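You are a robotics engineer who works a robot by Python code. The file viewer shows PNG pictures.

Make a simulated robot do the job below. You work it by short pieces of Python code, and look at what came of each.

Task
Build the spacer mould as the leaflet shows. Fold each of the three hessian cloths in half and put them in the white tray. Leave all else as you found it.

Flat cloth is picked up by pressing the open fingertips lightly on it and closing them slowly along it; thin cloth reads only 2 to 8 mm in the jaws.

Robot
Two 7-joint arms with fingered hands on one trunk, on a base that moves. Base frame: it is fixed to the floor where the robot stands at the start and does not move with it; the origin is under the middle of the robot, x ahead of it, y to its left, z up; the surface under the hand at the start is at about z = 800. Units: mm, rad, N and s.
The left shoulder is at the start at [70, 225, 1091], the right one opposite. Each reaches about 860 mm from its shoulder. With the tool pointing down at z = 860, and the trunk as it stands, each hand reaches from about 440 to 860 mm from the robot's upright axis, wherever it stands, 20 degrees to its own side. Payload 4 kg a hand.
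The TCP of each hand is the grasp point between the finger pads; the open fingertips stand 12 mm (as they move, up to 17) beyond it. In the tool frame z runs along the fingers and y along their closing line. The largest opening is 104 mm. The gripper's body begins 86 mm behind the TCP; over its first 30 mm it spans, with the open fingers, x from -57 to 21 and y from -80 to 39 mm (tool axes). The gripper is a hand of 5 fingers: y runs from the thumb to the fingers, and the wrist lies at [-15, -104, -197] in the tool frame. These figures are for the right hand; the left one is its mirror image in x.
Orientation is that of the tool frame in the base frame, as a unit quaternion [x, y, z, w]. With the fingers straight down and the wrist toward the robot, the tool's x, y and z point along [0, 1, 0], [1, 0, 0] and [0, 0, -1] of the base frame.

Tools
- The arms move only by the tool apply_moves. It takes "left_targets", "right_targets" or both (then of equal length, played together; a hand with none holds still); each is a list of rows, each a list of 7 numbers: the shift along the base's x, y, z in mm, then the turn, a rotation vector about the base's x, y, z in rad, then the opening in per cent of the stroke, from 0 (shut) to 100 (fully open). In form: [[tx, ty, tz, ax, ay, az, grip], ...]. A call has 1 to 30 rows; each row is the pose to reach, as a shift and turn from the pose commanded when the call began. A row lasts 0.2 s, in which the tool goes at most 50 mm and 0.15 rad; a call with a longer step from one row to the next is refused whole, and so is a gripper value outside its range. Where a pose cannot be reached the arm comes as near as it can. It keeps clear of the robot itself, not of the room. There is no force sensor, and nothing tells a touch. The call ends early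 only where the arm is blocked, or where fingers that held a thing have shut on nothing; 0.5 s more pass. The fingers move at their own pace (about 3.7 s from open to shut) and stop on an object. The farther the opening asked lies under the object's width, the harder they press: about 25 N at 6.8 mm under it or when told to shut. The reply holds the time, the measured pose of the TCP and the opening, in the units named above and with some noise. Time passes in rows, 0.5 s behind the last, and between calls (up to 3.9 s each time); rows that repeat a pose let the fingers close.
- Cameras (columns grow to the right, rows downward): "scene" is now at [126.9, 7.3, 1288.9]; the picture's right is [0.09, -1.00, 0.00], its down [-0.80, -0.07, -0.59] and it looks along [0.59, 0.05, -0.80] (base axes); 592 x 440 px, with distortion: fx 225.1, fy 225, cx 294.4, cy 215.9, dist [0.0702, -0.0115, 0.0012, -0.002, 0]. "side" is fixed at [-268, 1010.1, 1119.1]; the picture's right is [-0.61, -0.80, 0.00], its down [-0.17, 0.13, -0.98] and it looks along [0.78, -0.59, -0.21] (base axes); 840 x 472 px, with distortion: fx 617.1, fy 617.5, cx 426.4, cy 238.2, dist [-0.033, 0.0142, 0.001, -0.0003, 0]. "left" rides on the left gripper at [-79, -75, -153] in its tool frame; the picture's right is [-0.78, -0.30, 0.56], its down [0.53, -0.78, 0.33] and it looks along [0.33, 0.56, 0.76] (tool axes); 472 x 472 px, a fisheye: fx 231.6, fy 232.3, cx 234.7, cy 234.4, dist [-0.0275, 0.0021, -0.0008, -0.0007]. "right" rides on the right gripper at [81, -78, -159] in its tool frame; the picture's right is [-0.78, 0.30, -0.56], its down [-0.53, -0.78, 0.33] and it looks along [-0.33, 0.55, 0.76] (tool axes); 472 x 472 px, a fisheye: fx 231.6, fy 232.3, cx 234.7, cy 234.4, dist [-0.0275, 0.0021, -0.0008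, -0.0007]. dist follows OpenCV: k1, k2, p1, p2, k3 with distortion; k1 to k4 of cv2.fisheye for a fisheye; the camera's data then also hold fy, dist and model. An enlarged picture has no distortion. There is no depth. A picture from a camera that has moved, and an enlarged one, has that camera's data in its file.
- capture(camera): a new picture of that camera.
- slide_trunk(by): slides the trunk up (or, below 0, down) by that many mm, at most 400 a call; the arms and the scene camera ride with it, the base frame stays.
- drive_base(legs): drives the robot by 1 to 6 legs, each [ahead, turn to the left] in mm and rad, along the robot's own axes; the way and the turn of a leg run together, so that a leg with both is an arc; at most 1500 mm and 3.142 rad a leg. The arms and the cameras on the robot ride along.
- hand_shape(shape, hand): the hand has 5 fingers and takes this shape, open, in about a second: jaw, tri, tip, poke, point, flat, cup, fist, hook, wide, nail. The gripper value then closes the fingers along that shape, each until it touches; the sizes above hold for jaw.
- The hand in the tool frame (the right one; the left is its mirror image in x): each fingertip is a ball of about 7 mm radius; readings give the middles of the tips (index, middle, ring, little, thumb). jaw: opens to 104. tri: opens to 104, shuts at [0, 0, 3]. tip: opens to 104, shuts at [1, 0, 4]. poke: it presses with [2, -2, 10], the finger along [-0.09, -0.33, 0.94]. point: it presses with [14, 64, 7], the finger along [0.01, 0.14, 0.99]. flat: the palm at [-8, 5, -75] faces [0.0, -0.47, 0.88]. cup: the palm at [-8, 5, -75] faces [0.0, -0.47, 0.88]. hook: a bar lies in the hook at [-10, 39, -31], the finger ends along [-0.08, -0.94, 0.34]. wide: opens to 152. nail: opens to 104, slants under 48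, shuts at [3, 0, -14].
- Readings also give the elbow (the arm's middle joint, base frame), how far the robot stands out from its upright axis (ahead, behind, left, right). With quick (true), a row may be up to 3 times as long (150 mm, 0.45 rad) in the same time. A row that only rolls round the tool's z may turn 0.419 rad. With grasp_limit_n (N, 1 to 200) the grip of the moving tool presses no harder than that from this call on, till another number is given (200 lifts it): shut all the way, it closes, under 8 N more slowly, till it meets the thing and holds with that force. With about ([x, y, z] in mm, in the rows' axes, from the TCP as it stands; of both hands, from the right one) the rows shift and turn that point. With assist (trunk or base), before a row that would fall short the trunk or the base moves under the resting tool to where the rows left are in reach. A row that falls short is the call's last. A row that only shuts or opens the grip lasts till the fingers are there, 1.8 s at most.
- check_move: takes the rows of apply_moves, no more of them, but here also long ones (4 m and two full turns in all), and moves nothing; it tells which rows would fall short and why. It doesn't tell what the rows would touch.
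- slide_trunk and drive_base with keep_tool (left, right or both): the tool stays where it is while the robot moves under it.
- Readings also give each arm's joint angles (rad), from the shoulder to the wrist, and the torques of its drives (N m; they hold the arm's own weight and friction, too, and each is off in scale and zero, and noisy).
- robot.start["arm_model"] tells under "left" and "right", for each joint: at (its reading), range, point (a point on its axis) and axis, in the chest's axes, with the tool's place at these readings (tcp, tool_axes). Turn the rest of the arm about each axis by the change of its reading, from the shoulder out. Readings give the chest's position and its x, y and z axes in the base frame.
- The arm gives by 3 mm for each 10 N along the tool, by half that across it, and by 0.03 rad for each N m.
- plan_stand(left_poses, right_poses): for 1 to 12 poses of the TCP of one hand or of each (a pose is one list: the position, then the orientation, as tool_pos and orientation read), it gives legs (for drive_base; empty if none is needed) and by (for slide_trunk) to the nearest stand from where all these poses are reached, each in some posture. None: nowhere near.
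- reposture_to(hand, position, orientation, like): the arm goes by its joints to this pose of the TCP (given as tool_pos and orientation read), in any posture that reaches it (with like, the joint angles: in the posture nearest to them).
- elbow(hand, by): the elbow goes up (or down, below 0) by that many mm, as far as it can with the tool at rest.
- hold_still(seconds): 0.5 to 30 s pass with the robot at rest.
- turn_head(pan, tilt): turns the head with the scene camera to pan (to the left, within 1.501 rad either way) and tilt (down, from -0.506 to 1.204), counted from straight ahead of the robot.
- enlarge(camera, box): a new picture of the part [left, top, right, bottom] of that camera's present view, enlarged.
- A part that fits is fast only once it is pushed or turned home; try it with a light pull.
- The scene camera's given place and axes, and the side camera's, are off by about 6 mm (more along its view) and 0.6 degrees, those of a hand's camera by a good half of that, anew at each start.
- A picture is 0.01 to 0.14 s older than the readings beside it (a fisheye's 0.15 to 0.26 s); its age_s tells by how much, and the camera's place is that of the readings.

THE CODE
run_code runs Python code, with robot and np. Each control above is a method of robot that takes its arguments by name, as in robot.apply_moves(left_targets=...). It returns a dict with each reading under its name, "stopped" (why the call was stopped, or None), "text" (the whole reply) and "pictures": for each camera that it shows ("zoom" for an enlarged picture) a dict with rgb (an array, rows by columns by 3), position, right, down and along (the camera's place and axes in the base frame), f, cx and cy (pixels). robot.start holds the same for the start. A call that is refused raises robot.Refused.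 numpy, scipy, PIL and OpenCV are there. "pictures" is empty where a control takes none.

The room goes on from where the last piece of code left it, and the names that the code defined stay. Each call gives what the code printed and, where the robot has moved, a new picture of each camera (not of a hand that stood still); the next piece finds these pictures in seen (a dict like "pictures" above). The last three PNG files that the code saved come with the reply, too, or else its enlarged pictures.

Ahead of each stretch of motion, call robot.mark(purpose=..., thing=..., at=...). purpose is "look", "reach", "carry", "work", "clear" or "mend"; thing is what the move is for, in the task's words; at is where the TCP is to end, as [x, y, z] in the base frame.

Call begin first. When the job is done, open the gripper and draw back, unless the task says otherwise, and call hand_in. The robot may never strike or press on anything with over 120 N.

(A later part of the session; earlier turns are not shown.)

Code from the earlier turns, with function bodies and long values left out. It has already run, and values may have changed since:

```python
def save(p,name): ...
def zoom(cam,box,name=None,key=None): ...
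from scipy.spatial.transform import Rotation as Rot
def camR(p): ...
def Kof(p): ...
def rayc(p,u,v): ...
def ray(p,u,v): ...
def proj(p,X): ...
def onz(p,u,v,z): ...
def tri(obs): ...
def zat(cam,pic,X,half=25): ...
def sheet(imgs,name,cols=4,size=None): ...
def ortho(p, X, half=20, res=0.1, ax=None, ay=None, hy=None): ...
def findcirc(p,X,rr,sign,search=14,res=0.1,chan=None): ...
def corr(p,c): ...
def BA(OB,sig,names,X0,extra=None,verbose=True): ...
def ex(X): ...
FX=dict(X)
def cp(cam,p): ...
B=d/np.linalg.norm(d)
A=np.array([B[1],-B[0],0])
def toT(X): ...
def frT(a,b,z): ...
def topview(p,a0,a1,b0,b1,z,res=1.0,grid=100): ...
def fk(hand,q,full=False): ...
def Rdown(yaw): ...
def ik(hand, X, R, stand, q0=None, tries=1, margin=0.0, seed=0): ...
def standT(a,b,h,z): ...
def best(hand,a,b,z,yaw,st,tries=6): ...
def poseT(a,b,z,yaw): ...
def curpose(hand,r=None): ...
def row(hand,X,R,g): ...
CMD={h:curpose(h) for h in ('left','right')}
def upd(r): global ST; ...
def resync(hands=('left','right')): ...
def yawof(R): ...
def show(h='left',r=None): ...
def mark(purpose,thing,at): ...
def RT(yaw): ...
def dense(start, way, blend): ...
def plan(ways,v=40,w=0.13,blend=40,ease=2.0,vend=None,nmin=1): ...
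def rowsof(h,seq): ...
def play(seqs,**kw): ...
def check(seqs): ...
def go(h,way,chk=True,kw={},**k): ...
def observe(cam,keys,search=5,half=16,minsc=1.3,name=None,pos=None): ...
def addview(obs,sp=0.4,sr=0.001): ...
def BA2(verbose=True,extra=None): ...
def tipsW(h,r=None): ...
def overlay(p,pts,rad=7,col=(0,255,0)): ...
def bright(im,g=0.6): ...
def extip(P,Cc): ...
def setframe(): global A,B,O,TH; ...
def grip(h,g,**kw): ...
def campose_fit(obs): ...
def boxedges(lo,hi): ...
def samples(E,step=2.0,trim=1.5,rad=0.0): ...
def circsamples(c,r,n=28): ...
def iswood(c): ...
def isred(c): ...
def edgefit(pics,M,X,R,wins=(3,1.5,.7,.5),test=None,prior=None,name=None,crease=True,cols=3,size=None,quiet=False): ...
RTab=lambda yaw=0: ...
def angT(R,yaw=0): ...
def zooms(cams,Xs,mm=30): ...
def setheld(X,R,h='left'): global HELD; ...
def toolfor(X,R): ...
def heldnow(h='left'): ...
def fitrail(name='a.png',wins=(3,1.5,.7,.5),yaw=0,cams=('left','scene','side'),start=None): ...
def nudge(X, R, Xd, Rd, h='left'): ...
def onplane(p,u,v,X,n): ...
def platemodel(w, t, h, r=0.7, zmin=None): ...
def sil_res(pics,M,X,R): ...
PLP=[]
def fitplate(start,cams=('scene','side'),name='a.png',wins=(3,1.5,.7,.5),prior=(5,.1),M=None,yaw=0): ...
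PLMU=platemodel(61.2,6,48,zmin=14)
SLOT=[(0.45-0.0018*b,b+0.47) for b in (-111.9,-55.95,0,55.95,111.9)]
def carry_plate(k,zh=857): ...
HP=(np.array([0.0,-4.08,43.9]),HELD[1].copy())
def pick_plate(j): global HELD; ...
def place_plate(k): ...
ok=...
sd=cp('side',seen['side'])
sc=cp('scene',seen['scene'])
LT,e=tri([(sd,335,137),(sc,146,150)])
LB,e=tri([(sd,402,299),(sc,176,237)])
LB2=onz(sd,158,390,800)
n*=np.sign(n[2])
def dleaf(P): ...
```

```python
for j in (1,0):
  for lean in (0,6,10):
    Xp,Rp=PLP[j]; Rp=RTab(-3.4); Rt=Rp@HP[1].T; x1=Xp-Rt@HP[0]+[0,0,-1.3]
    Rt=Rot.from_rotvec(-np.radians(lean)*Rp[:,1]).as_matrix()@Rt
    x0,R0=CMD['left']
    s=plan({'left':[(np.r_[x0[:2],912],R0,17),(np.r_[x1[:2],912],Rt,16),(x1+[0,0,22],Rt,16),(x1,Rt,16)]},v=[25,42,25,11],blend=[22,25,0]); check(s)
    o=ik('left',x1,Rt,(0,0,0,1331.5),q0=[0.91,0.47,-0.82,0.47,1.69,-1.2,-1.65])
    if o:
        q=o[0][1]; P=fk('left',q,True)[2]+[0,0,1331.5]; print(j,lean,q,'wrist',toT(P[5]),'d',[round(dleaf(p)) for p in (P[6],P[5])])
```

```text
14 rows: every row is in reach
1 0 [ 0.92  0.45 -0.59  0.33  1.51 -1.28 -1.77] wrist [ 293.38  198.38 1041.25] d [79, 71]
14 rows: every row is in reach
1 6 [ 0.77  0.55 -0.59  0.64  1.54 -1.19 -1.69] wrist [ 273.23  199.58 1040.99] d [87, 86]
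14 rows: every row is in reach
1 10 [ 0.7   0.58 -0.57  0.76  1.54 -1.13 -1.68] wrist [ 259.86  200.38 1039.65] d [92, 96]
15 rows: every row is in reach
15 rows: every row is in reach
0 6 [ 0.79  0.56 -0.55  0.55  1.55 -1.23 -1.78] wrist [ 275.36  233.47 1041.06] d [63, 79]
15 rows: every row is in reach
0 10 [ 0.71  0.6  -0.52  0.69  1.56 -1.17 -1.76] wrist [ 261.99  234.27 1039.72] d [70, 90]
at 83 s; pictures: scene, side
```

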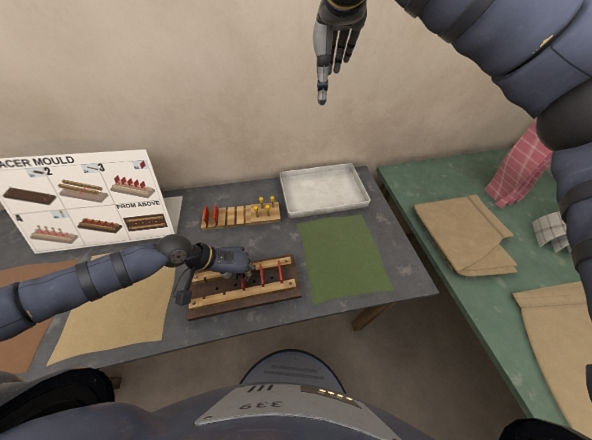

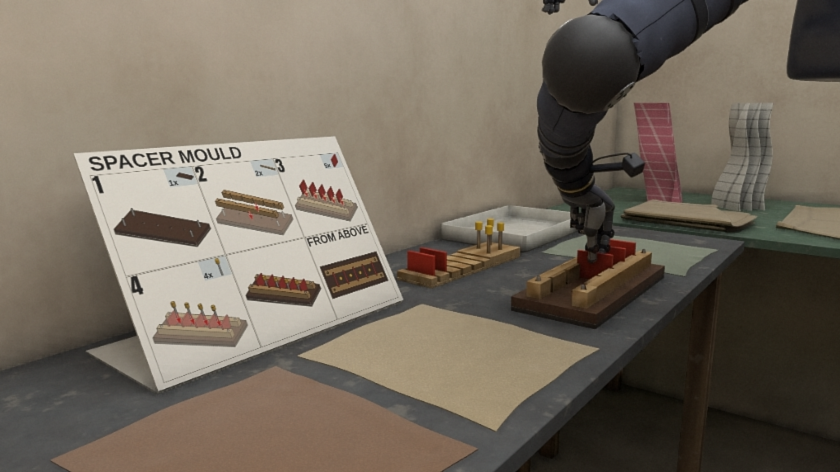

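```python
def pick_plate(j,lean=0):
    global HELD
    x0,R0=CMD['left']
    mark('clear','red plate of the spacer mould',x0+[0,0,35])
    r=play({'left':[(x0,R0,17)]})
    Xp,Rp=PLP[j]; Rp=RTab(-3.4); Rt=Rp@HP[1].T; x1=Xp-Rt@HP[0]+[0,0,-1.5-0.06*lean]+0.6*B
    Rt=Rot.from_rotvec(-np.radians(lean)*Rp[:,1]).as_matrix()@Rt
    mark('reach','red plate of the spacer mould',x1)
    r=go('left',[(np.r_[x0[:2],912],R0,17),(np.r_[x1[:2],912],Rt,16),(x1+[0,0,22],Rt,16),(x1,Rt,16)],v=[25,42,25,11],blend=[22,25,0])
    X,R=fitplate(PLP[j],M=PLMU,name='a.png')
    if np.linalg.norm(X-PLP[j][0])<2 and not r['stopped']:
        r=grip('left',0,grasp_limit_n=12)
        X,R=fitplate((X,R),M=PLMU,name='c.png'); setheld(X,R); print(HELD[0])
        return True
    return False
ok=pick_plate(1,4)
if ok: ok=place_plate(3)
print(ok)
```

```text
14 rows: every row is in reach
left t 87.9 stop None T [278.89  86.43 849.2 ] yaw -88.56 err [-0.08  0.08  1.11] [-0.07 -0.04  0.09] w 15.4 q [ 0.85  0.57 -0.8   0.57  1.72 -1.16 -1.7 ] elb [293.0, 391.0, 1153.0] chest [0.3, 0.2, 1331.5]
fit ['79:0.03', '50:0.02']
plate [278.18  87.81 805.76] [-0.2  -0.02 -3.46] ends [247.64  89.66 805.74] [308.73  85.96 805.78]
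left t 89.4 stop None T [278.66  86.7  848.9 ] yaw -88.56 err [-0.31  0.36  0.81] [ 0.04 -0.03  0.09] w 0.0 q [ 0.85  0.57 -0.8   0.58  1.72 -1.16 -1.69] elb [293.0, 391.0, 1153.0] chest [0.3, 0.3, 1331.5]
[[-7.7, 8.4, 4.3], [8.3, 9.0, 4.3], [23.7, -7.1, -61.1], [35.7, -8.4, -65.9], [0.4, -8.2, 3.2]]
fit ['61:0.02', '50:0.02']
plate [278.34  88.15 805.97] [ 2.64  0.3  -1.97] ends [247.76  89.19 806.15] [308.92  87.1  805.79]
[-2.75 -3.39 42.73]
14 rows: every row is in reach
left t 92.7 stop None T [  0.35  57.04 898.5 ] yaw -86.66 err [-0.11  0.08  1.55] [ 0.04 -0.26 -0.03] w 0.0 q [ 0.2   1.26 -0.9   2.06  1.45 -0.51 -0.82] elb [105.0, 535.0, 1221.0] chest [0.2, 0.3, 1330.8]
fit ['81:0.03', '98:0.08']
plate [  0.68  55.86 855.26] [-1.77 -0.12  1.65] ends [-29.91  54.98 855.2 ] [ 31.26  56.75 855.31]
left t 93.8 stop None T [  0.01  56.2  894.2 ] yaw -87.87 err [-0.23 -0.03  1.23] [-0.09 -0.07  0.18] w 0.0 q [ 0.22  1.24 -0.91  2.05  1.4  -0.55 -0.8 ] elb [108.0, 532.0, 1215.0] chest [0.1, 0.3, 1330.8]
fit ['77:0.08', '100:0.09']
plate [  0.62  56.4  850.74] [-0.15  0.09  0.29] ends [-29.98  56.25 850.79] [ 31.22  56.56 850.7 ]
left t 95.1 stop None T [ -0.3   55.88 887.8 ] yaw -87.87 err [-0.19 -0.27  1.58] [-0.14 -0.01  0.27] w 0.0 q [ 0.21  1.23 -0.92  2.04  1.4  -0.55 -0.81] elb [109.0, 531.0, 1211.0] chest [0.3, 0.3, 1330.8]
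fit ['77:0.04', '90:0.06']
plate [  0.09  56.2  844.44] [0.18 0.27 0.13] ends [-30.51  56.13 844.58] [ 30.69  56.27 844.3 ]
left t 96.3 stop None T [ -0.3   55.88 866.8 ] yaw -87.87 err [-0.19 -0.27  2.42] [-0.26 -0.03  0.26] w 0.0 q [ 0.2   1.19 -0.93  1.98  1.4  -0.53 -0.86] elb [109.0, 525.0, 1198.0] chest [0.2, 0.3, 1330.9]
fit ['54:0.04', '47:0.03']
plate [  0.49  56.59 823.64] [ 0.62 -0.2   0.2 ] ends [-30.11  56.48 823.53] [ 31.09  56.7  823.74]
True
at 96 s; pictures: scene, left, side, c.png, a.png, b.png
```

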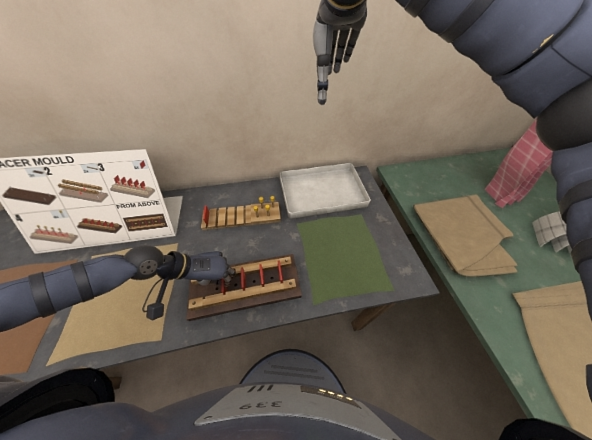

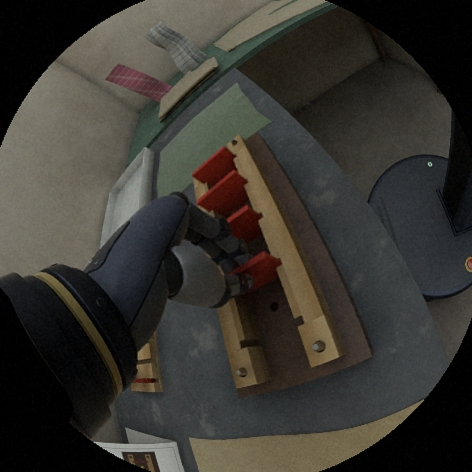

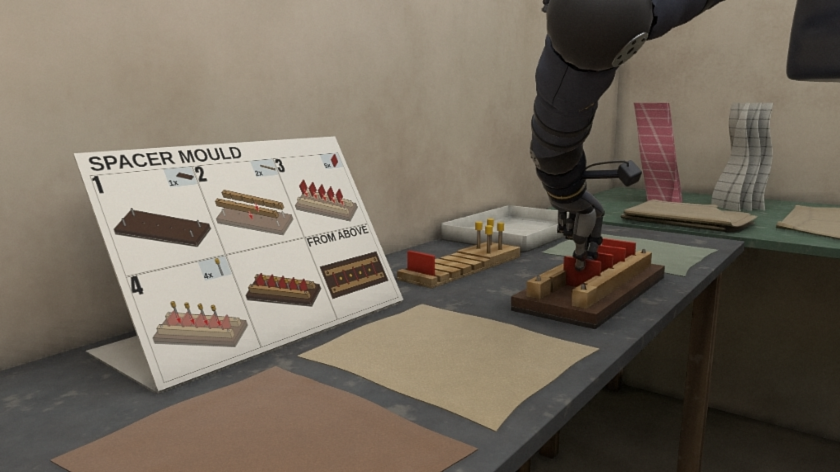

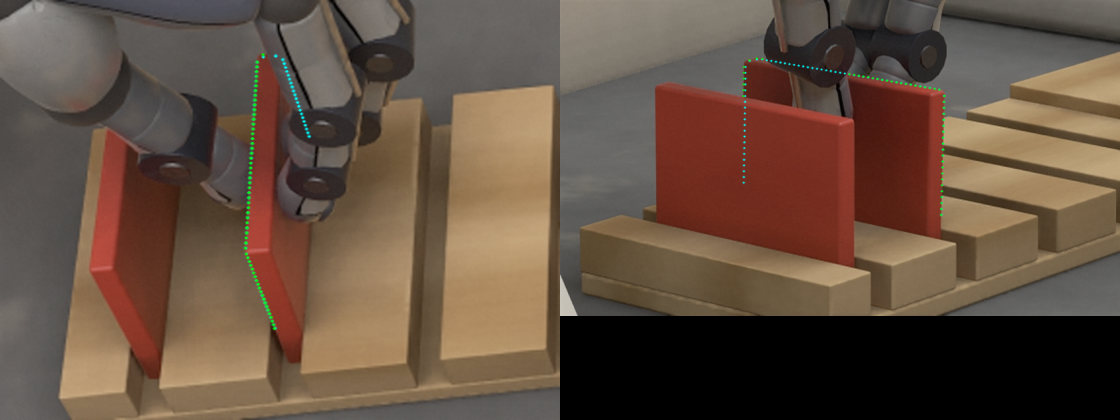

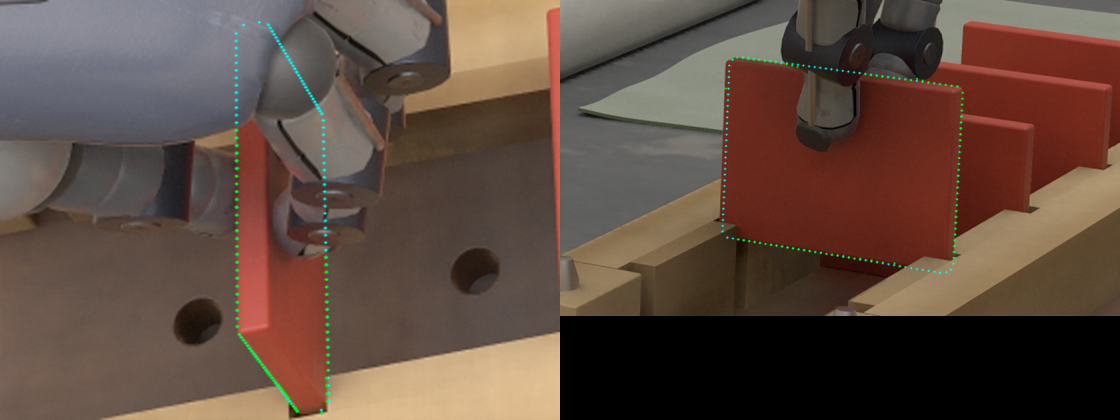

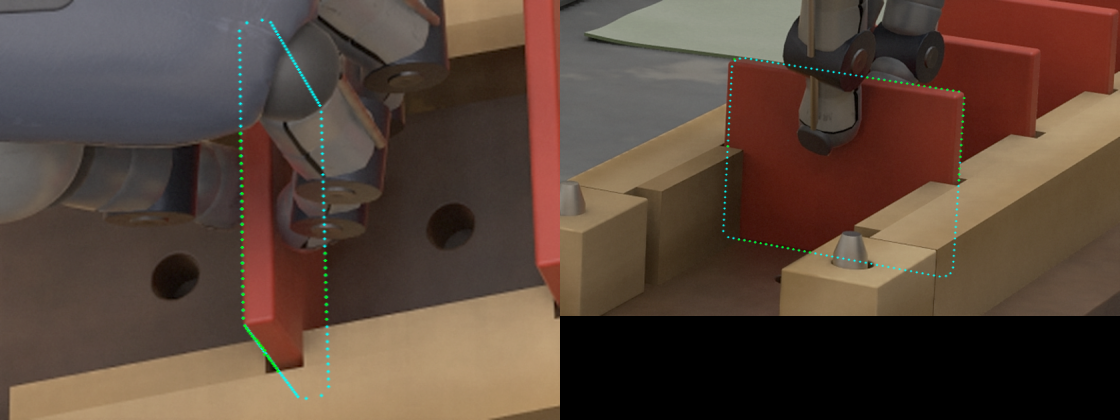

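```python
ok=pick_plate(0,8)
if ok: ok=place_plate(4)
print(ok)
```

```text
14 rows: every row is in reach
left t 101.0 stop None T [280.62 120.46 848.5 ] yaw -88.86 err [-0.48  0.22  0.59] [-0.14  0.15 -0.03] w 16.2 q [ 0.8   0.64 -0.77  0.63  1.76 -1.14 -1.77] elb [276.0, 411.0, 1151.0] chest [0.2, 0.3, 1331.0]
fit ['67:0.04', '63:0.04']
plate [280.15 121.98 805.71] [ 0.24  0.06 -3.28] ends [249.6  123.73 805.75] [310.7  120.23 805.67]
left t 102.5 stop None T [280.75 120.53 848.6 ] yaw -88.85 err [-0.36  0.29  0.69] [-0.02  0.16 -0.02] w 3.0 q [ 0.8   0.64 -0.77  0.63  1.76 -1.14 -1.77] elb [275.0, 411.0, 1151.0] chest [0.3, 0.3, 1331.0]
[[-8.5, 6.7, 4.7], [8.6, 8.7, 3.5], [23.8, -7.3, -61.0], [36.0, -7.6, -67.3], [0.3, -8.0, 1.9]]
fit ['59:0.10', '66:0.07']
plate [279.93 122.47 806.47] [ 1.13  0.55 -1.01] ends [249.33 123.   806.77] [310.52 121.93 806.17]
[-5.97 -4.1  41.55]
15 rows: every row is in reach
left t 105.9 stop None T [  0.16 111.6  897.4 ] yaw -88.12 err [-0.54  0.32  1.24] [ 0.07  0.14 -0.25] w 3.0 q [ 0.09  1.42 -0.87  2.05  1.69 -0.38 -1.14] elb [89.0, 549.0, 1267.0] chest [0.2, 0.3, 1331.7]
fit ['82:0.05', '98:0.06']
plate [  0.46 112.7  855.44] [-0.15 -0.15  0.39] ends [-30.14 112.49 855.36] [ 31.06 112.91 855.52]
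left t 107.2 stop None T [  0.46 111.2  886.2 ] yaw -88.12 err [-0.13  0.36  1.48] [-0.03 -0.05 -0.06] w 3.0 q [ 0.08  1.39 -0.88  2.02  1.68 -0.38 -1.16] elb [89.0, 547.0, 1257.0] chest [0.2, 0.3, 1331.7]
fit ['79:0.03', '90:0.08']
plate [  0.88 112.57 843.97] [-0.05 -0.26  0.49] ends [-29.72 112.31 843.84] [ 31.48 112.83 844.11]
left t 108.6 stop None T [  0.6  110.23 865.7 ] yaw -88.13 err [ 0.01 -0.61  2.35] [-0.12 -0.18 -0.06] w 3.0 q [ 0.07  1.33 -0.89  1.96  1.68 -0.38 -1.2 ] elb [89.0, 542.0, 1240.0] chest [-0.2, -0.0, 1331.8]
fit ['55:0.03', '66:0.04']
plate [  0.94 111.84 823.63] [ 0.22 -0.15  0.48] ends [-29.66 111.58 823.55] [ 31.54 112.09 823.71]
True
at 109 s; pictures: scene, left, side, c.png, a.png, b.png
```

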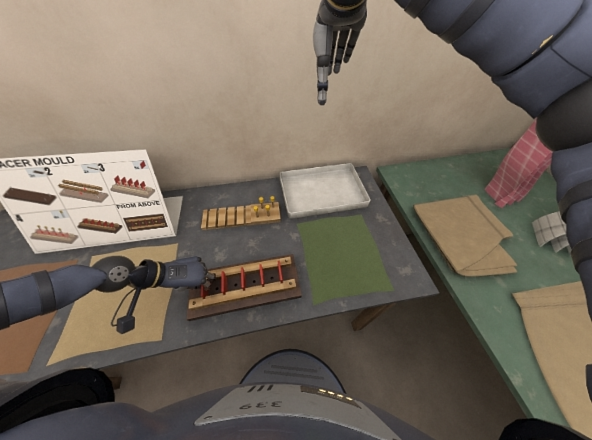

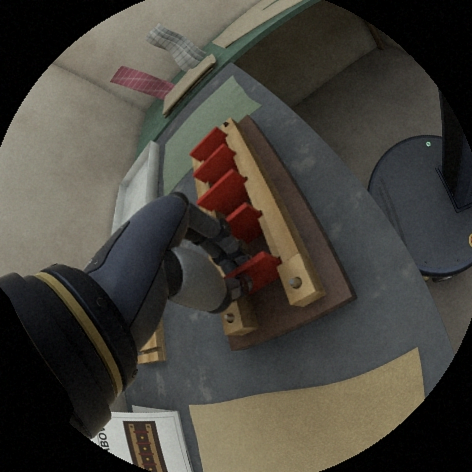

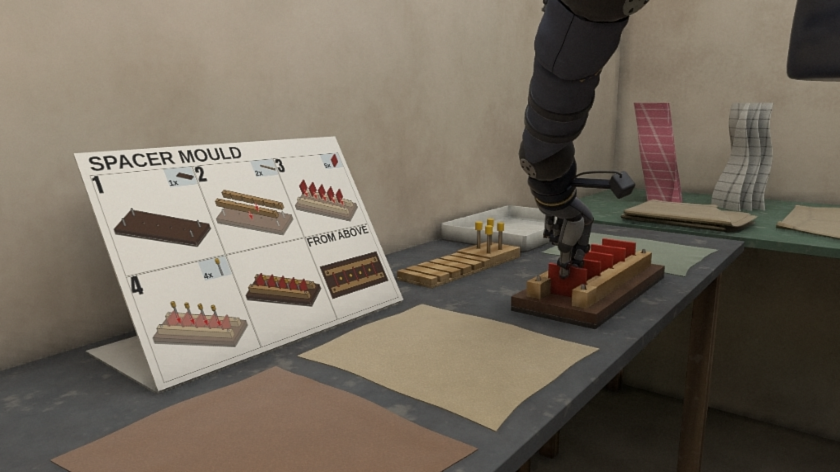

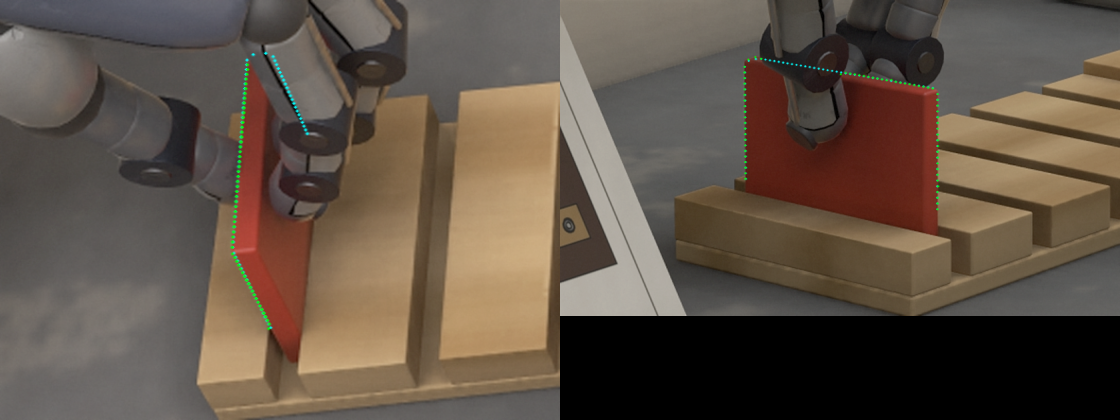

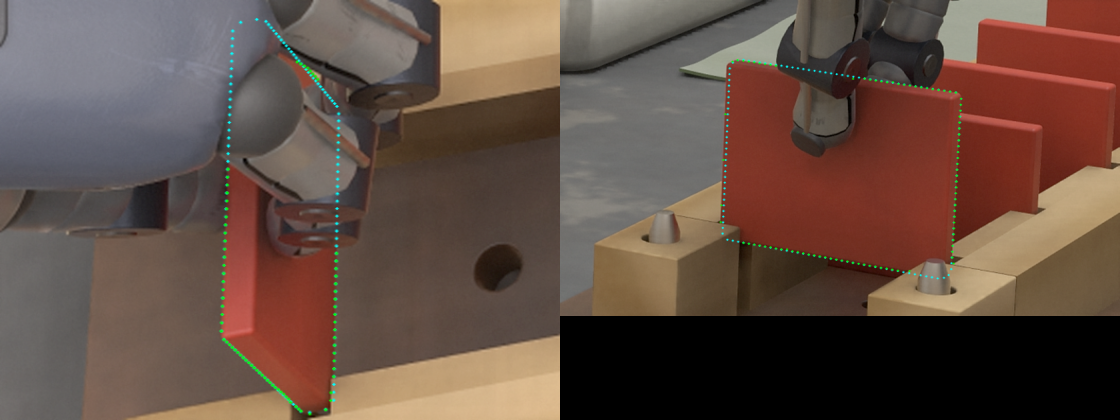

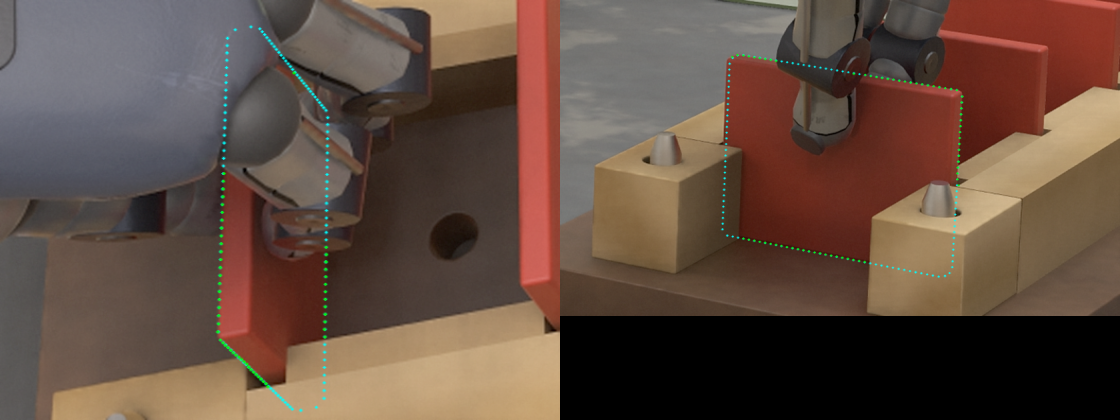

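```python
def cyl(r,z0,z1,step=1.2):
    E=[e for e in boxedges([0,0,z0],[1e-6,1e-6,z1]) if abs(e[1][2]-e[0][2])>1]
    return samples(E,step=step,trim=0.8,rad=r)
def ring(r,z,sg,rc=0.6,n=32):
    out=[]
    for th in np.linspace(0,2*np.pi,n,endpoint=False):
        e=np.array([np.cos(th),np.sin(th),0]); out.append(np.r_[(r-rc)*e+[0,0,z-sg*rc],-e[1],e[0],0,0,0,sg,e,rc])
    return np.array(out)
# pin frame: origin in the middle of the head's top, z up
def pinmodel(rh=7.05,hh=16.1,rs=3.95,L=None,zs=-50):
    M=[cyl(rh,-hh,0),ring(rh,0,1,0.8),ring(rh,-hh,-1,0.8),cyl(rs,(-L+2) if L else zs,-hh-3)]
    if L: M.append(ring(rs,-L,-1,0.6))
    return np.concatenate(M)
Y0=[frT(249.3,-61.4,877.3),frT(288,-84.5,877.3),frT(246.8,-103.3,877.3),frT(285.4,-126.6,877.3)]
pics=zooms(['scene','side'],[frT(267,-94,858)],mm=42)
for rh,rs in [(7.05,3.95),(6.8,3.7),(7.3,4.2)]:
    X,R=edgefit(pics,pinmodel(rh=rh,rs=rs),Y0[0],RTab(0),wins=(2,1,.6,.4),prior=(3,.03)); print(rh,rs,toT(X),angT(R))
YP=[]
for k in range(4):
    X,R=edgefit(pics,pinmodel(),Y0[k],RTab(0),wins=(2,1,.6,.4),prior=(3,.03),name='a.png' if k==2 else None); print(toT(X),angT(R)); YP.append((X,R))
```

```text
fit ['87:0.06', '106:0.06']
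7.05 3.95 [249.29 -61.06 877.67] [-0.54 -0.34 -0.01]
fit ['69:0.11', '85:0.08']
6.8 3.7 [248.36 -60.76 877.78] [-1.27 -1.64 -0.03]
fit ['92:0.08', '89:0.08']
7.3 4.2 [249.5  -61.43 877.6 ] [ 0.23  0.52 -0.01]
fit ['87:0.06', '106:0.06']
[249.29 -61.06 877.67] [-0.54 -0.34 -0.01]
fit ['95:0.10', '106:0.06']
[287.79 -84.35 877.66] [-0.51 -0.53 -0.  ]
fit ['89:0.09', '97:0.05']
[ 247.05 -102.97  877.62] [-0.36  0.15 -0.02]
fit ['94:0.09', '62:0.07']
[ 285.32 -126.84  877.63] [ 0.53 -0.65  0.01]
at 109 s; pictures: a.png
```

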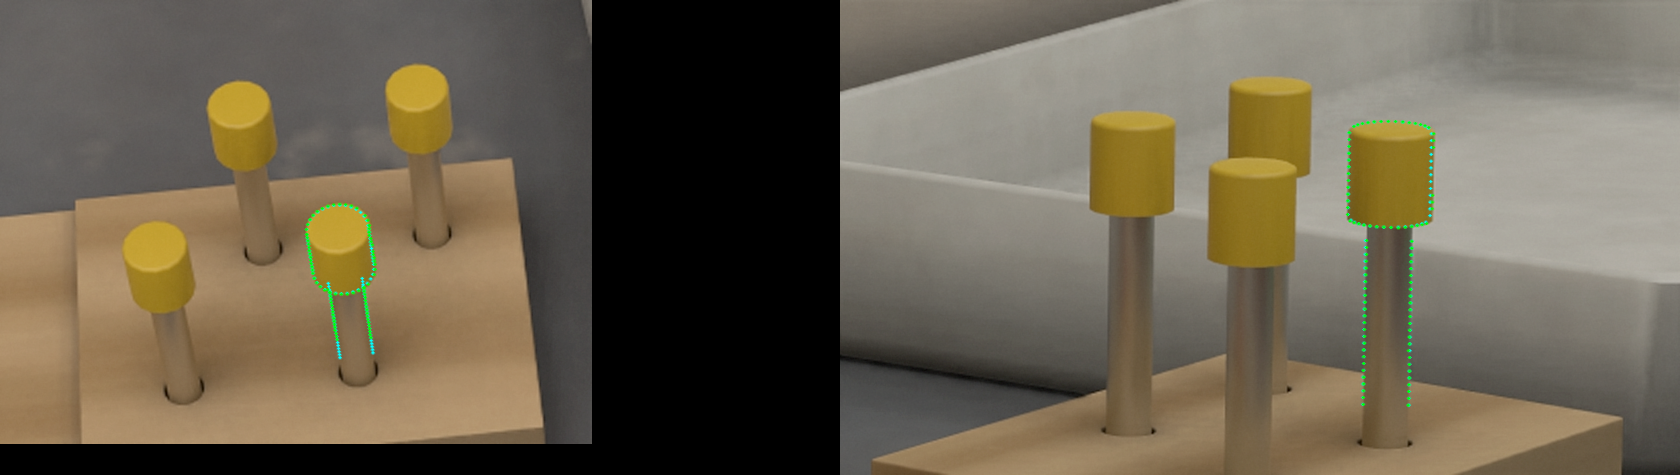

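```python
PINM=pinmodel(rh=7.1,rs=4.0)
def fitpin(start,cams=('scene','side'),name='a.png',wins=(2.5,1.2,.6,.4),prior=(4,.1),M=None,L=72):
    X,R=start; pics=zooms(cams,[X+R@[0,0,-36]],mm=46)
    X,R=edgefit(pics,PINM if M is None else M,X,R,wins=wins,name=name,prior=prior,size=560)
    z=R[:,2]; R=Rot.from_rotvec(np.cross([0,0,1.],z)).as_matrix()@RTab(0)
    print('pin top',toT(X),angT(R),'tip',toT(X+R@[0,0,-L])); return X,R
YY=-88
def pick_pin(j,prev='yellow pin of the spacer mould',g0=25):
    x0,R0=CMD['left']
    mark('clear',prev,x0+[0,0,35])
    r=play({'left':[(x0,R0,g0)]})
    Xp=YP[j][0]; Rt=RT(YY); x1=Xp-0.5*Rt[:,1]; x1[2]=872.0
    mark('reach','yellow pin of the spacer mould',x1)
    r=go('left',[(np.r_[x0[:2],920],R0,25),(np.r_[x1[:2],922],Rt,25),(x1+[0,0,22],Rt,25),(x1,Rt,25)],v=[25,42,25,11],blend=[22,20,0])
    X,R=fitpin(YP[j],name='a.png',prior=(2,.02))
    if np.linalg.norm((X-YP[j][0])[:2])<2 and not r['stopped']:
        r=grip('left',0,grasp_limit_n=10)
        X,R=fitpin((X,R),name='c.png',prior=(2,.03)); setheld(X,R); print(HELD[0])
        return True
    return False
ok=pick_pin(0,'red plate of the spacer mould',g0=20)
```

```text
15 rows: every row is in reach
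left t 113.6 stop None T [248.45 -60.99 873.7 ] yaw -88.03 err [-0.82 -0.43  1.7 ] [-0.08 -0.24 -0.03] w 26.5 q [ 0.85  0.45 -0.89  0.89  1.5  -1.07 -1.2 ] elb [306.0, 356.0, 1140.0] chest [-0.0, 0.5, 1330.3]
fit ['79:0.09', '87:0.06']
pin top [248.94 -61.16 877.75] [-0.58 -1.02 -0.  ] tip [250.22 -61.88 805.77]
left t 115.3 stop None T [248.82 -60.78 873.2 ] yaw -88.03 err [-0.45 -0.22  1.2 ] [-0.08 -0.24 -0.03] w 8.9 q [ 0.85  0.45 -0.89  0.88  1.5  -1.07 -1.2 ] elb [307.0, 356.0, 1140.0] chest [0.3, 0.2, 1330.3]
[[-8.2, 7.7, 4.4], [8.3, 9.3, 4.6], [25.6, -8.1, -61.1], [36.1, -6.9, -67.1], [0.4, -13.0, 1.5]]
fit ['75:0.18', '90:0.06']
pin top [249.64 -60.31 877.75] [-0.49  0.5  -0.  ] tip [249.01 -60.93 805.76]
[ 0.85 -0.43 -4.55]
at 115 s; pictures: scene, left, side, a.png, c.png
```

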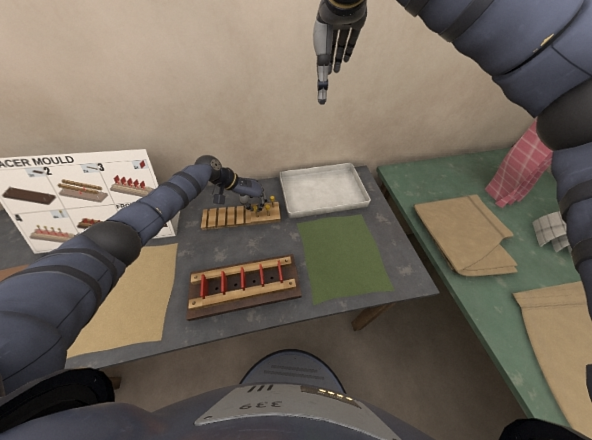

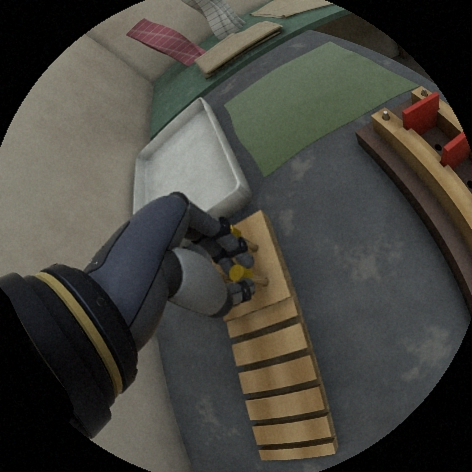

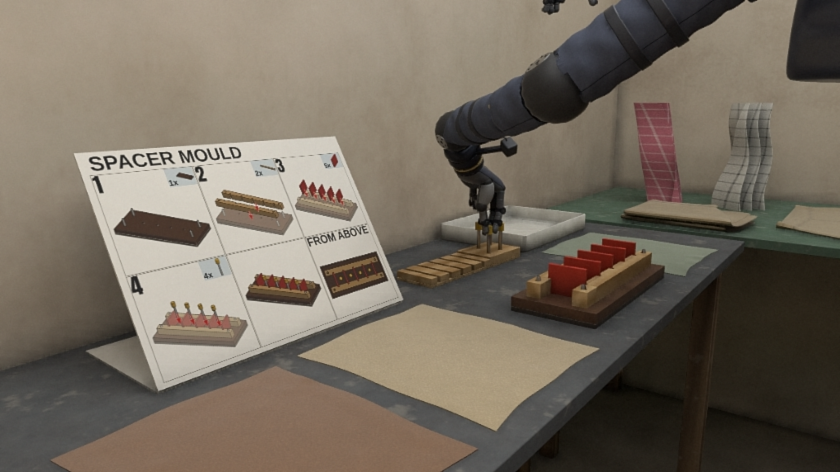

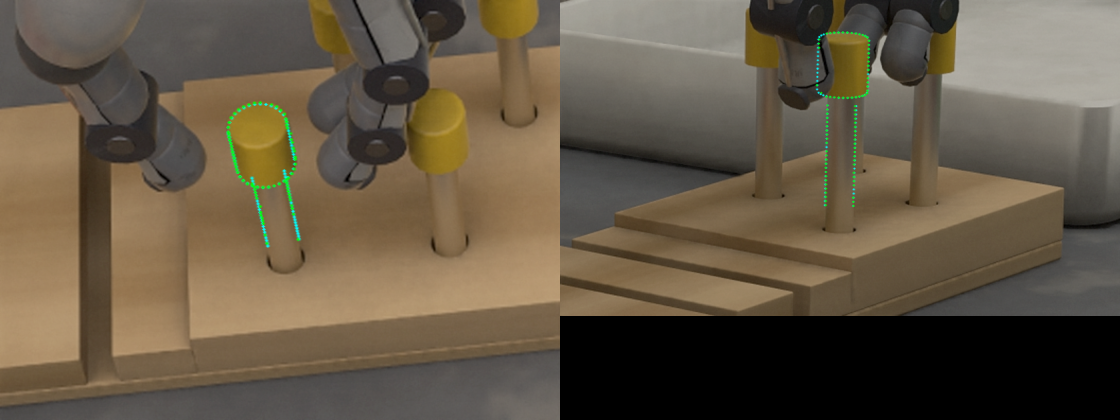

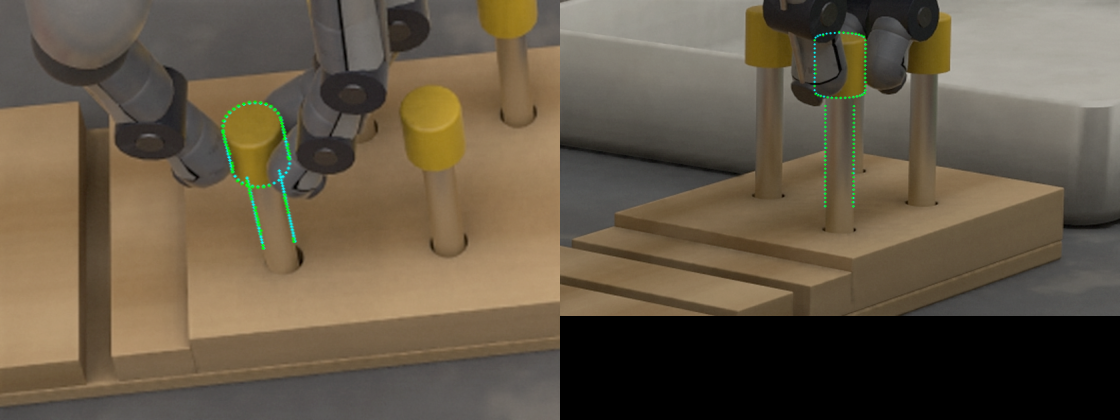

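```python
HOLES=[toT(FX[k])[:2] for k in ('h4','h3','h2','h1')]; print(HOLES)
def carry_pin(k,ztip=868.5,zc=950,L=72):
    x0,R0=CMD['left']; x1,R1=toolfor(frT(*HOLES[k],ztip+L-1.2),RTab(0))
    mark('carry','yellow pin of the spacer mould',x1+[0,0,807-ztip])
    return go('left',[(x0+[0,0,26],R0,0),(np.r_[x0[:2],zc],R0,0),(np.r_[x1[:2],zc],R1,0),(x1,R1,0)],v=[12,30,40,10],blend=[0,22,10],ease=2.5)
r=carry_pin(0); print(r['left_fingertips'])
X,R=heldnow(); q=zooms(['scene','side'],[X+[0,0,-36]],mm=50); sheet([bright(i['rgb'],.75) for i in q],'b.png',cols=2)
```

```text
[array([ -0.02, -83.88]), array([ -0.02, -27.95]), array([ 0.03, 27.94]), array([ 0.  , 83.89])]
14 rows: every row is in reach
left t 118.6 stop None T [ -1.28 -84.58 936.6 ] yaw -88.03 err [-0.49 -0.26  1.86] [0.01 0.09 0.  ] w 7.8 q [ 0.54  0.83 -1.03  2.08  1.01 -0.99 -0.25] elb [199.0, 457.0, 1134.0] chest [0.1, 0.2, 1331.6]
[[-8.8, 8.3, 3.1], [8.2, 9.9, 4.7], [25.3, -5.4, -66.0], [36.9, -5.2, -69.8], [0.6, -11.0, 1.7]]
at 119 s; pictures: scene, left, side, b.png
```

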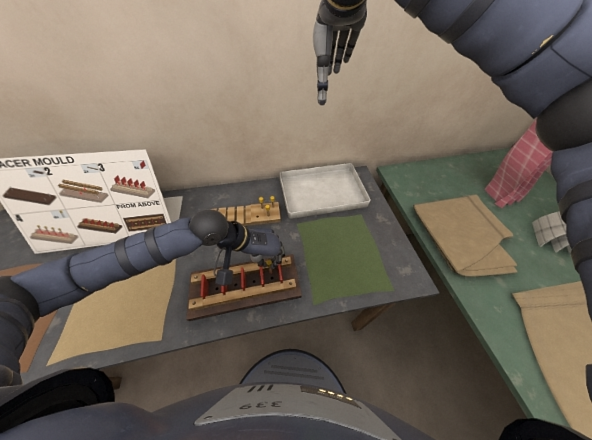

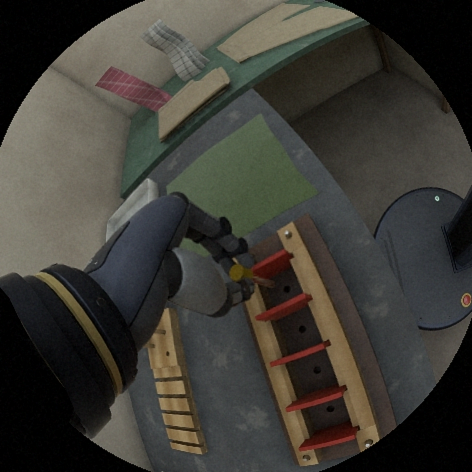

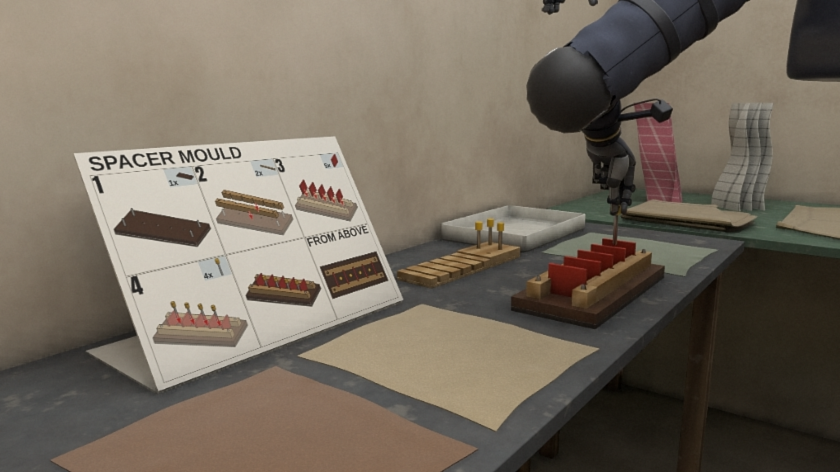

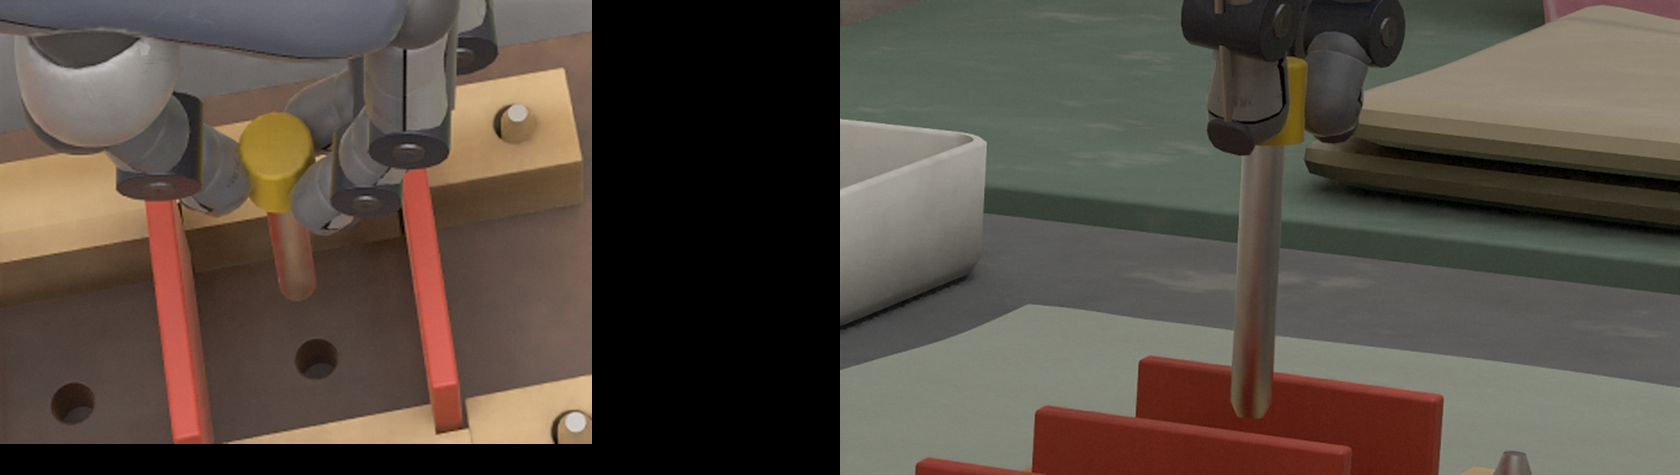

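```python
PINL=pinmodel(rh=7.1,rs=4.0,zs=-67)
X,R=fitpin(heldnow(),M=PINL,wins=(3,1.5,.7,.4)); setheld(X,R)
o_,d=ray(q[1],1251-840,417); 
# tip height: nearest point on the pin axis to that ray
t=np.linalg.lstsq(np.c_[R[:,2],-d],o_-X,rcond=None)[0]; print('length',t[0])
o=observe('scene',['h1','h2','h3','h4','pNR'],search=3)
```

```text
fit ['107:0.09', '113:0.06']
pin top [  0.29 -84.14 940.81] [0.88 1.02 0.  ] tip [ -0.99 -83.03 868.83]
length -72.2478683681592
scene h1 d(T) [ 0.06 -0.05] R 4.86 sc 1.6
scene h2 d(T) [ 0.1  -0.06] R 4.91 sc 1.6
scene h3 d(T) [0.18 0.01] R 4.91 sc 1.6
scene h4 d(T) [ 0.1  -0.05] R 4.87 sc 1.5
scene pNR d(T) [ 0.19 -0.01] R 2.20 sc 3.0
at 119 s; pictures: a.png
```

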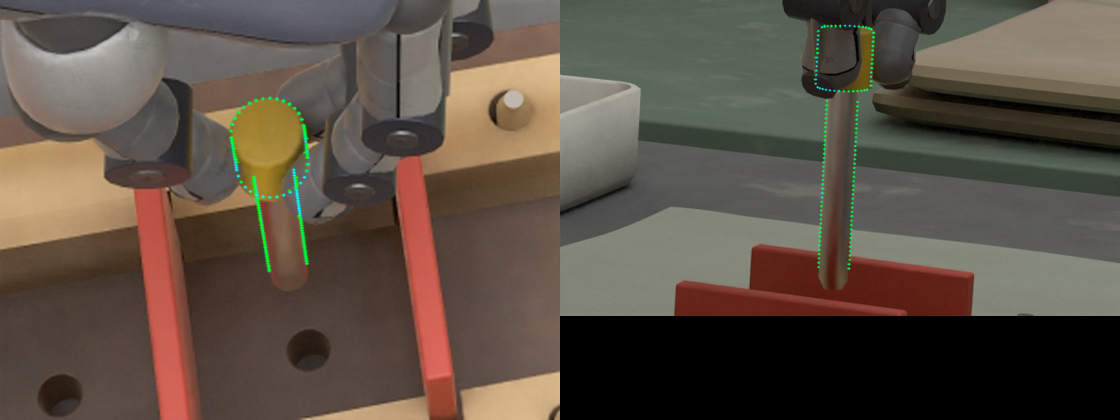

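```python
def insert_pin(k,X,R,stop=True):
    if stop:
        x1,R1=nudge(X,R,frT(*HOLES[k],826+72.2),RTab(0))
        r=go('left',[(x1,R1,0)],v=14,w=0.03,ease=2,chk=False)
        X,R=fitpin(heldnow(),M=pinmodel(rh=7.1,rs=4.0,zs=-60),prior=(1.5,.01)); setheld(X,R)
        e=toT(X+R@[0,0,-72.2])[:2]-HOLES[k]
        if np.linalg.norm(e)>1.8: print('off',e); return False
        way=[]
    else:
        way=[(*nudge(X,R,frT(*HOLES[k],830+72.2),RTab(0)),0)]
    x1,R1=nudge(X,R,frT(*HOLES[k],820+72.2),RTab(0)); x2,R2=nudge(X,R,frT(*HOLES[k],807.3+72.2-1),RTab(0))
    way+=[(x1,R1,0),(x2,R2,0)]
    r=go('left',way,v=[14,3.5,5][-len(way):],w=0.03,ease=1.2,blend=0,chk=False)
    X,R=fitpin(heldnow(),M=pinmodel(rh=7.1,rs=4.0,zs=-50),prior=(2,.01),name='b.png')
    return X[2]<881.5
ok=insert_pin(0,X,R); print(ok)
```

```text
left t 119.9 stop None T [ -1.04 -84.44 893.3 ] yaw -88.03 err [-0.04 -0.28  1.18] [ 0.32  0.01 -0.  ] w 7.8 q [ 0.47  0.81 -1.06  2.    0.95 -0.88 -0.32] elb [187.0, 452.0, 1122.0] chest [0.3, 0.2, 1331.6]
fit ['85:0.12', '66:0.08']
pin top [ -0.36 -84.07 898.07] [ 0.52 -0.99  0.  ] tip [  0.89 -83.42 826.08]
left t 121.3 stop None T [ -0.53 -84.48 874.9 ] yaw -87.93 err [ 0.23 -0.46  2.34] [-0.15 -0.31  0.09] w 8.1 q [ 0.45  0.8  -1.07  1.94  0.98 -0.82 -0.37] elb [184.0, 449.0, 1117.0] chest [0.2, 0.2, 1331.6]
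fit ['80:0.07', '52:0.17']
pin top [  0.77 -83.73 880.82] [-1.13  3.76 -0.  ] tip [ -3.96 -85.15 808.98]
True
at 121 s; pictures: scene, left, side, a.png, b.png
```

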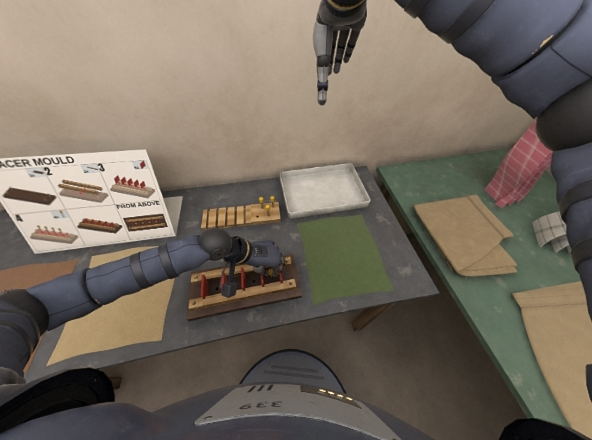

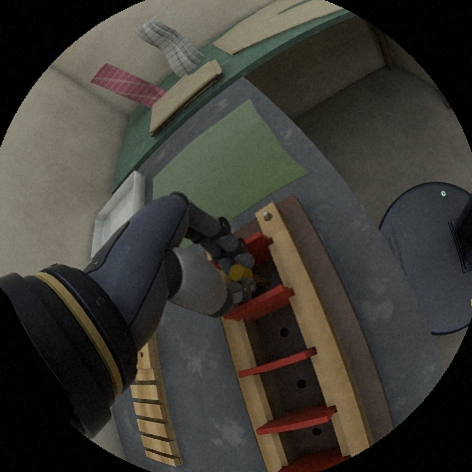

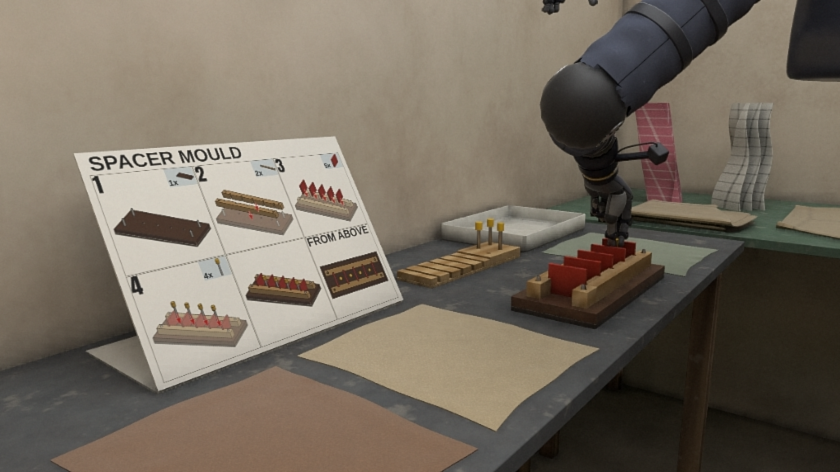

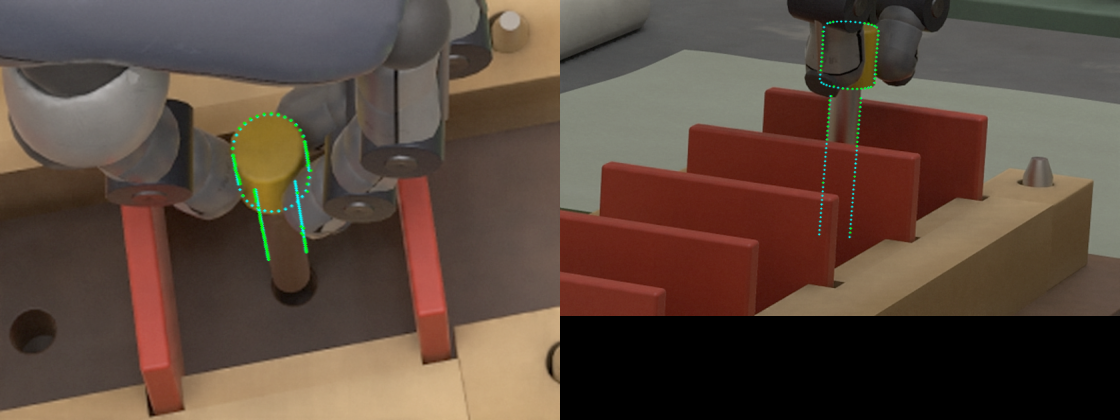

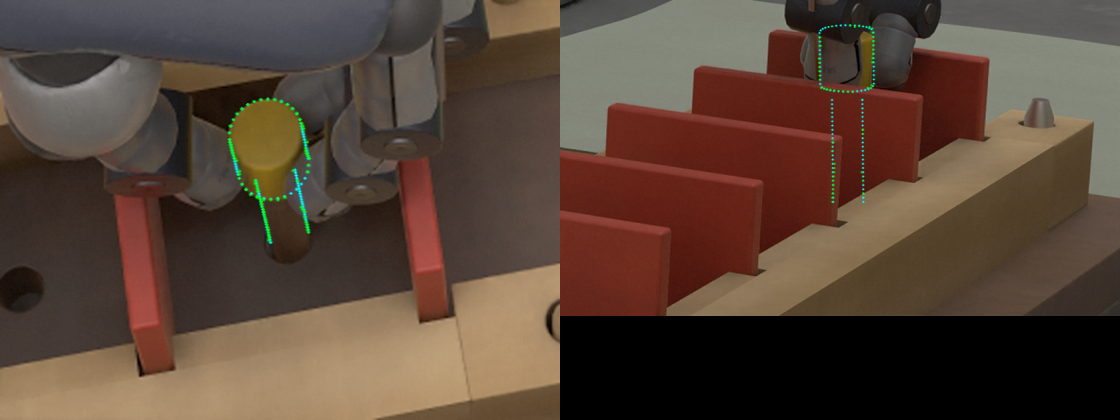

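```python
def pick_pin(j,prev='yellow pin of the spacer mould',g0=18):
    x0,R0=CMD['left']
    mark('clear',prev,x0+[0,0,35])
    r=play({'left':[(x0,R0,g0)]})
    Xp=YP[j][0]; Rt=RT(YY); x1=Xp+0.3*Rt[:,1]+0.5*A; x1[2]=871.7
    mark('reach','yellow pin of the spacer mould',x1)
    r=go('left',[(x0+[0,0,16],R0,g0),(np.r_[x0[:2],922],R0,25),(np.r_[x1[:2],922],Rt,25),(x1+[0,0,22],Rt,25),(x1,Rt,25)],v=[14,25,42,25,11],blend=[0,16,20,0])
    X,R=fitpin(YP[j],name='a.png',prior=(2,.02))
    if np.linalg.norm((X-YP[j][0])[:2])<2 and not r['stopped']:
        r=grip('left',0,grasp_limit_n=10)
        X,R=fitpin((X,R),name='c.png',prior=(2,.03)); setheld(X,R); print(HELD[0])
        return True
    return False
def do_pin(j,k):
    if not pick_pin(j): return False
    r=carry_pin(k,zc=954)
    X,R=fitpin(heldnow(),M=PINL,wins=(4,2,1,.6,.4),name='c.png'); 
    X,R=fitpin((X,R),M=PINL,wins=(2,1,.6,.4),name='c.png'); setheld(X,R)
    return X,R
res=do_pin(1,1)
```

```text
15 rows: every row is in reach
left t 126.1 stop None T [287.65 -85.   873.6 ] yaw -88.14 err [-0.65 -0.35  1.9 ] [-0.21 -0.15 -0.14] w 27.0 q [ 1.02  0.23 -0.87  0.4   1.54 -1.1  -1.44] elb [354.0, 286.0, 1173.0] chest [0.1, 0.4, 1331.6]
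fit ['84:0.10', '82:0.07']
pin top [287.53 -84.4  877.75] [-0.44 -0.8   0.  ] tip [288.54 -84.96 805.76]
left t 127.8 stop None T [287.75 -85.03 872.9 ] yaw -88.14 err [-0.55 -0.38  1.2 ] [-0.1  -0.13 -0.14] w 8.9 q [ 1.02  0.23 -0.87  0.39  1.54 -1.1  -1.45] elb [354.0, 285.0, 1173.0] chest [0.3, 0.1, 1331.6]
[[-8.8, 8.5, 2.8], [9.5, 9.1, 4.2], [24.8, -7.5, -60.0], [35.8, -6.7, -66.1], [-1.1, -12.4, 1.6]]
fit ['79:0.08', '83:0.08']
pin top [287.91 -84.75 877.87] [ 0.85  0.34 -0.  ] tip [287.48 -83.68 805.88]
[ 0.17 -0.27 -4.97]
16 rows: every row is in reach
left t 131.5 stop None T [ -0.47 -28.33 935.6 ] yaw -88.03 err [-0.33 -0.02  1.27] [ 0.13 -0.11  0.11] w 8.1 q [ 0.47  1.03 -0.99  2.13  1.16 -0.85 -0.39] elb [164.0, 499.0, 1171.0] chest [0.0, 0.2, 1330.5]
fit ['106:0.07', '112:0.08']
pin top [  1.85 -28.25 940.09] [ 0.68  1.65 -0.  ] tip [ -0.22 -27.39 868.13]
fit ['104:0.07', '115:0.07']
pin top [  1.87 -28.22 940.09] [ 0.64  1.72 -0.  ] tip [ -0.29 -27.41 868.13]
at 131 s; pictures: scene, left, side, a.png, c.png
```

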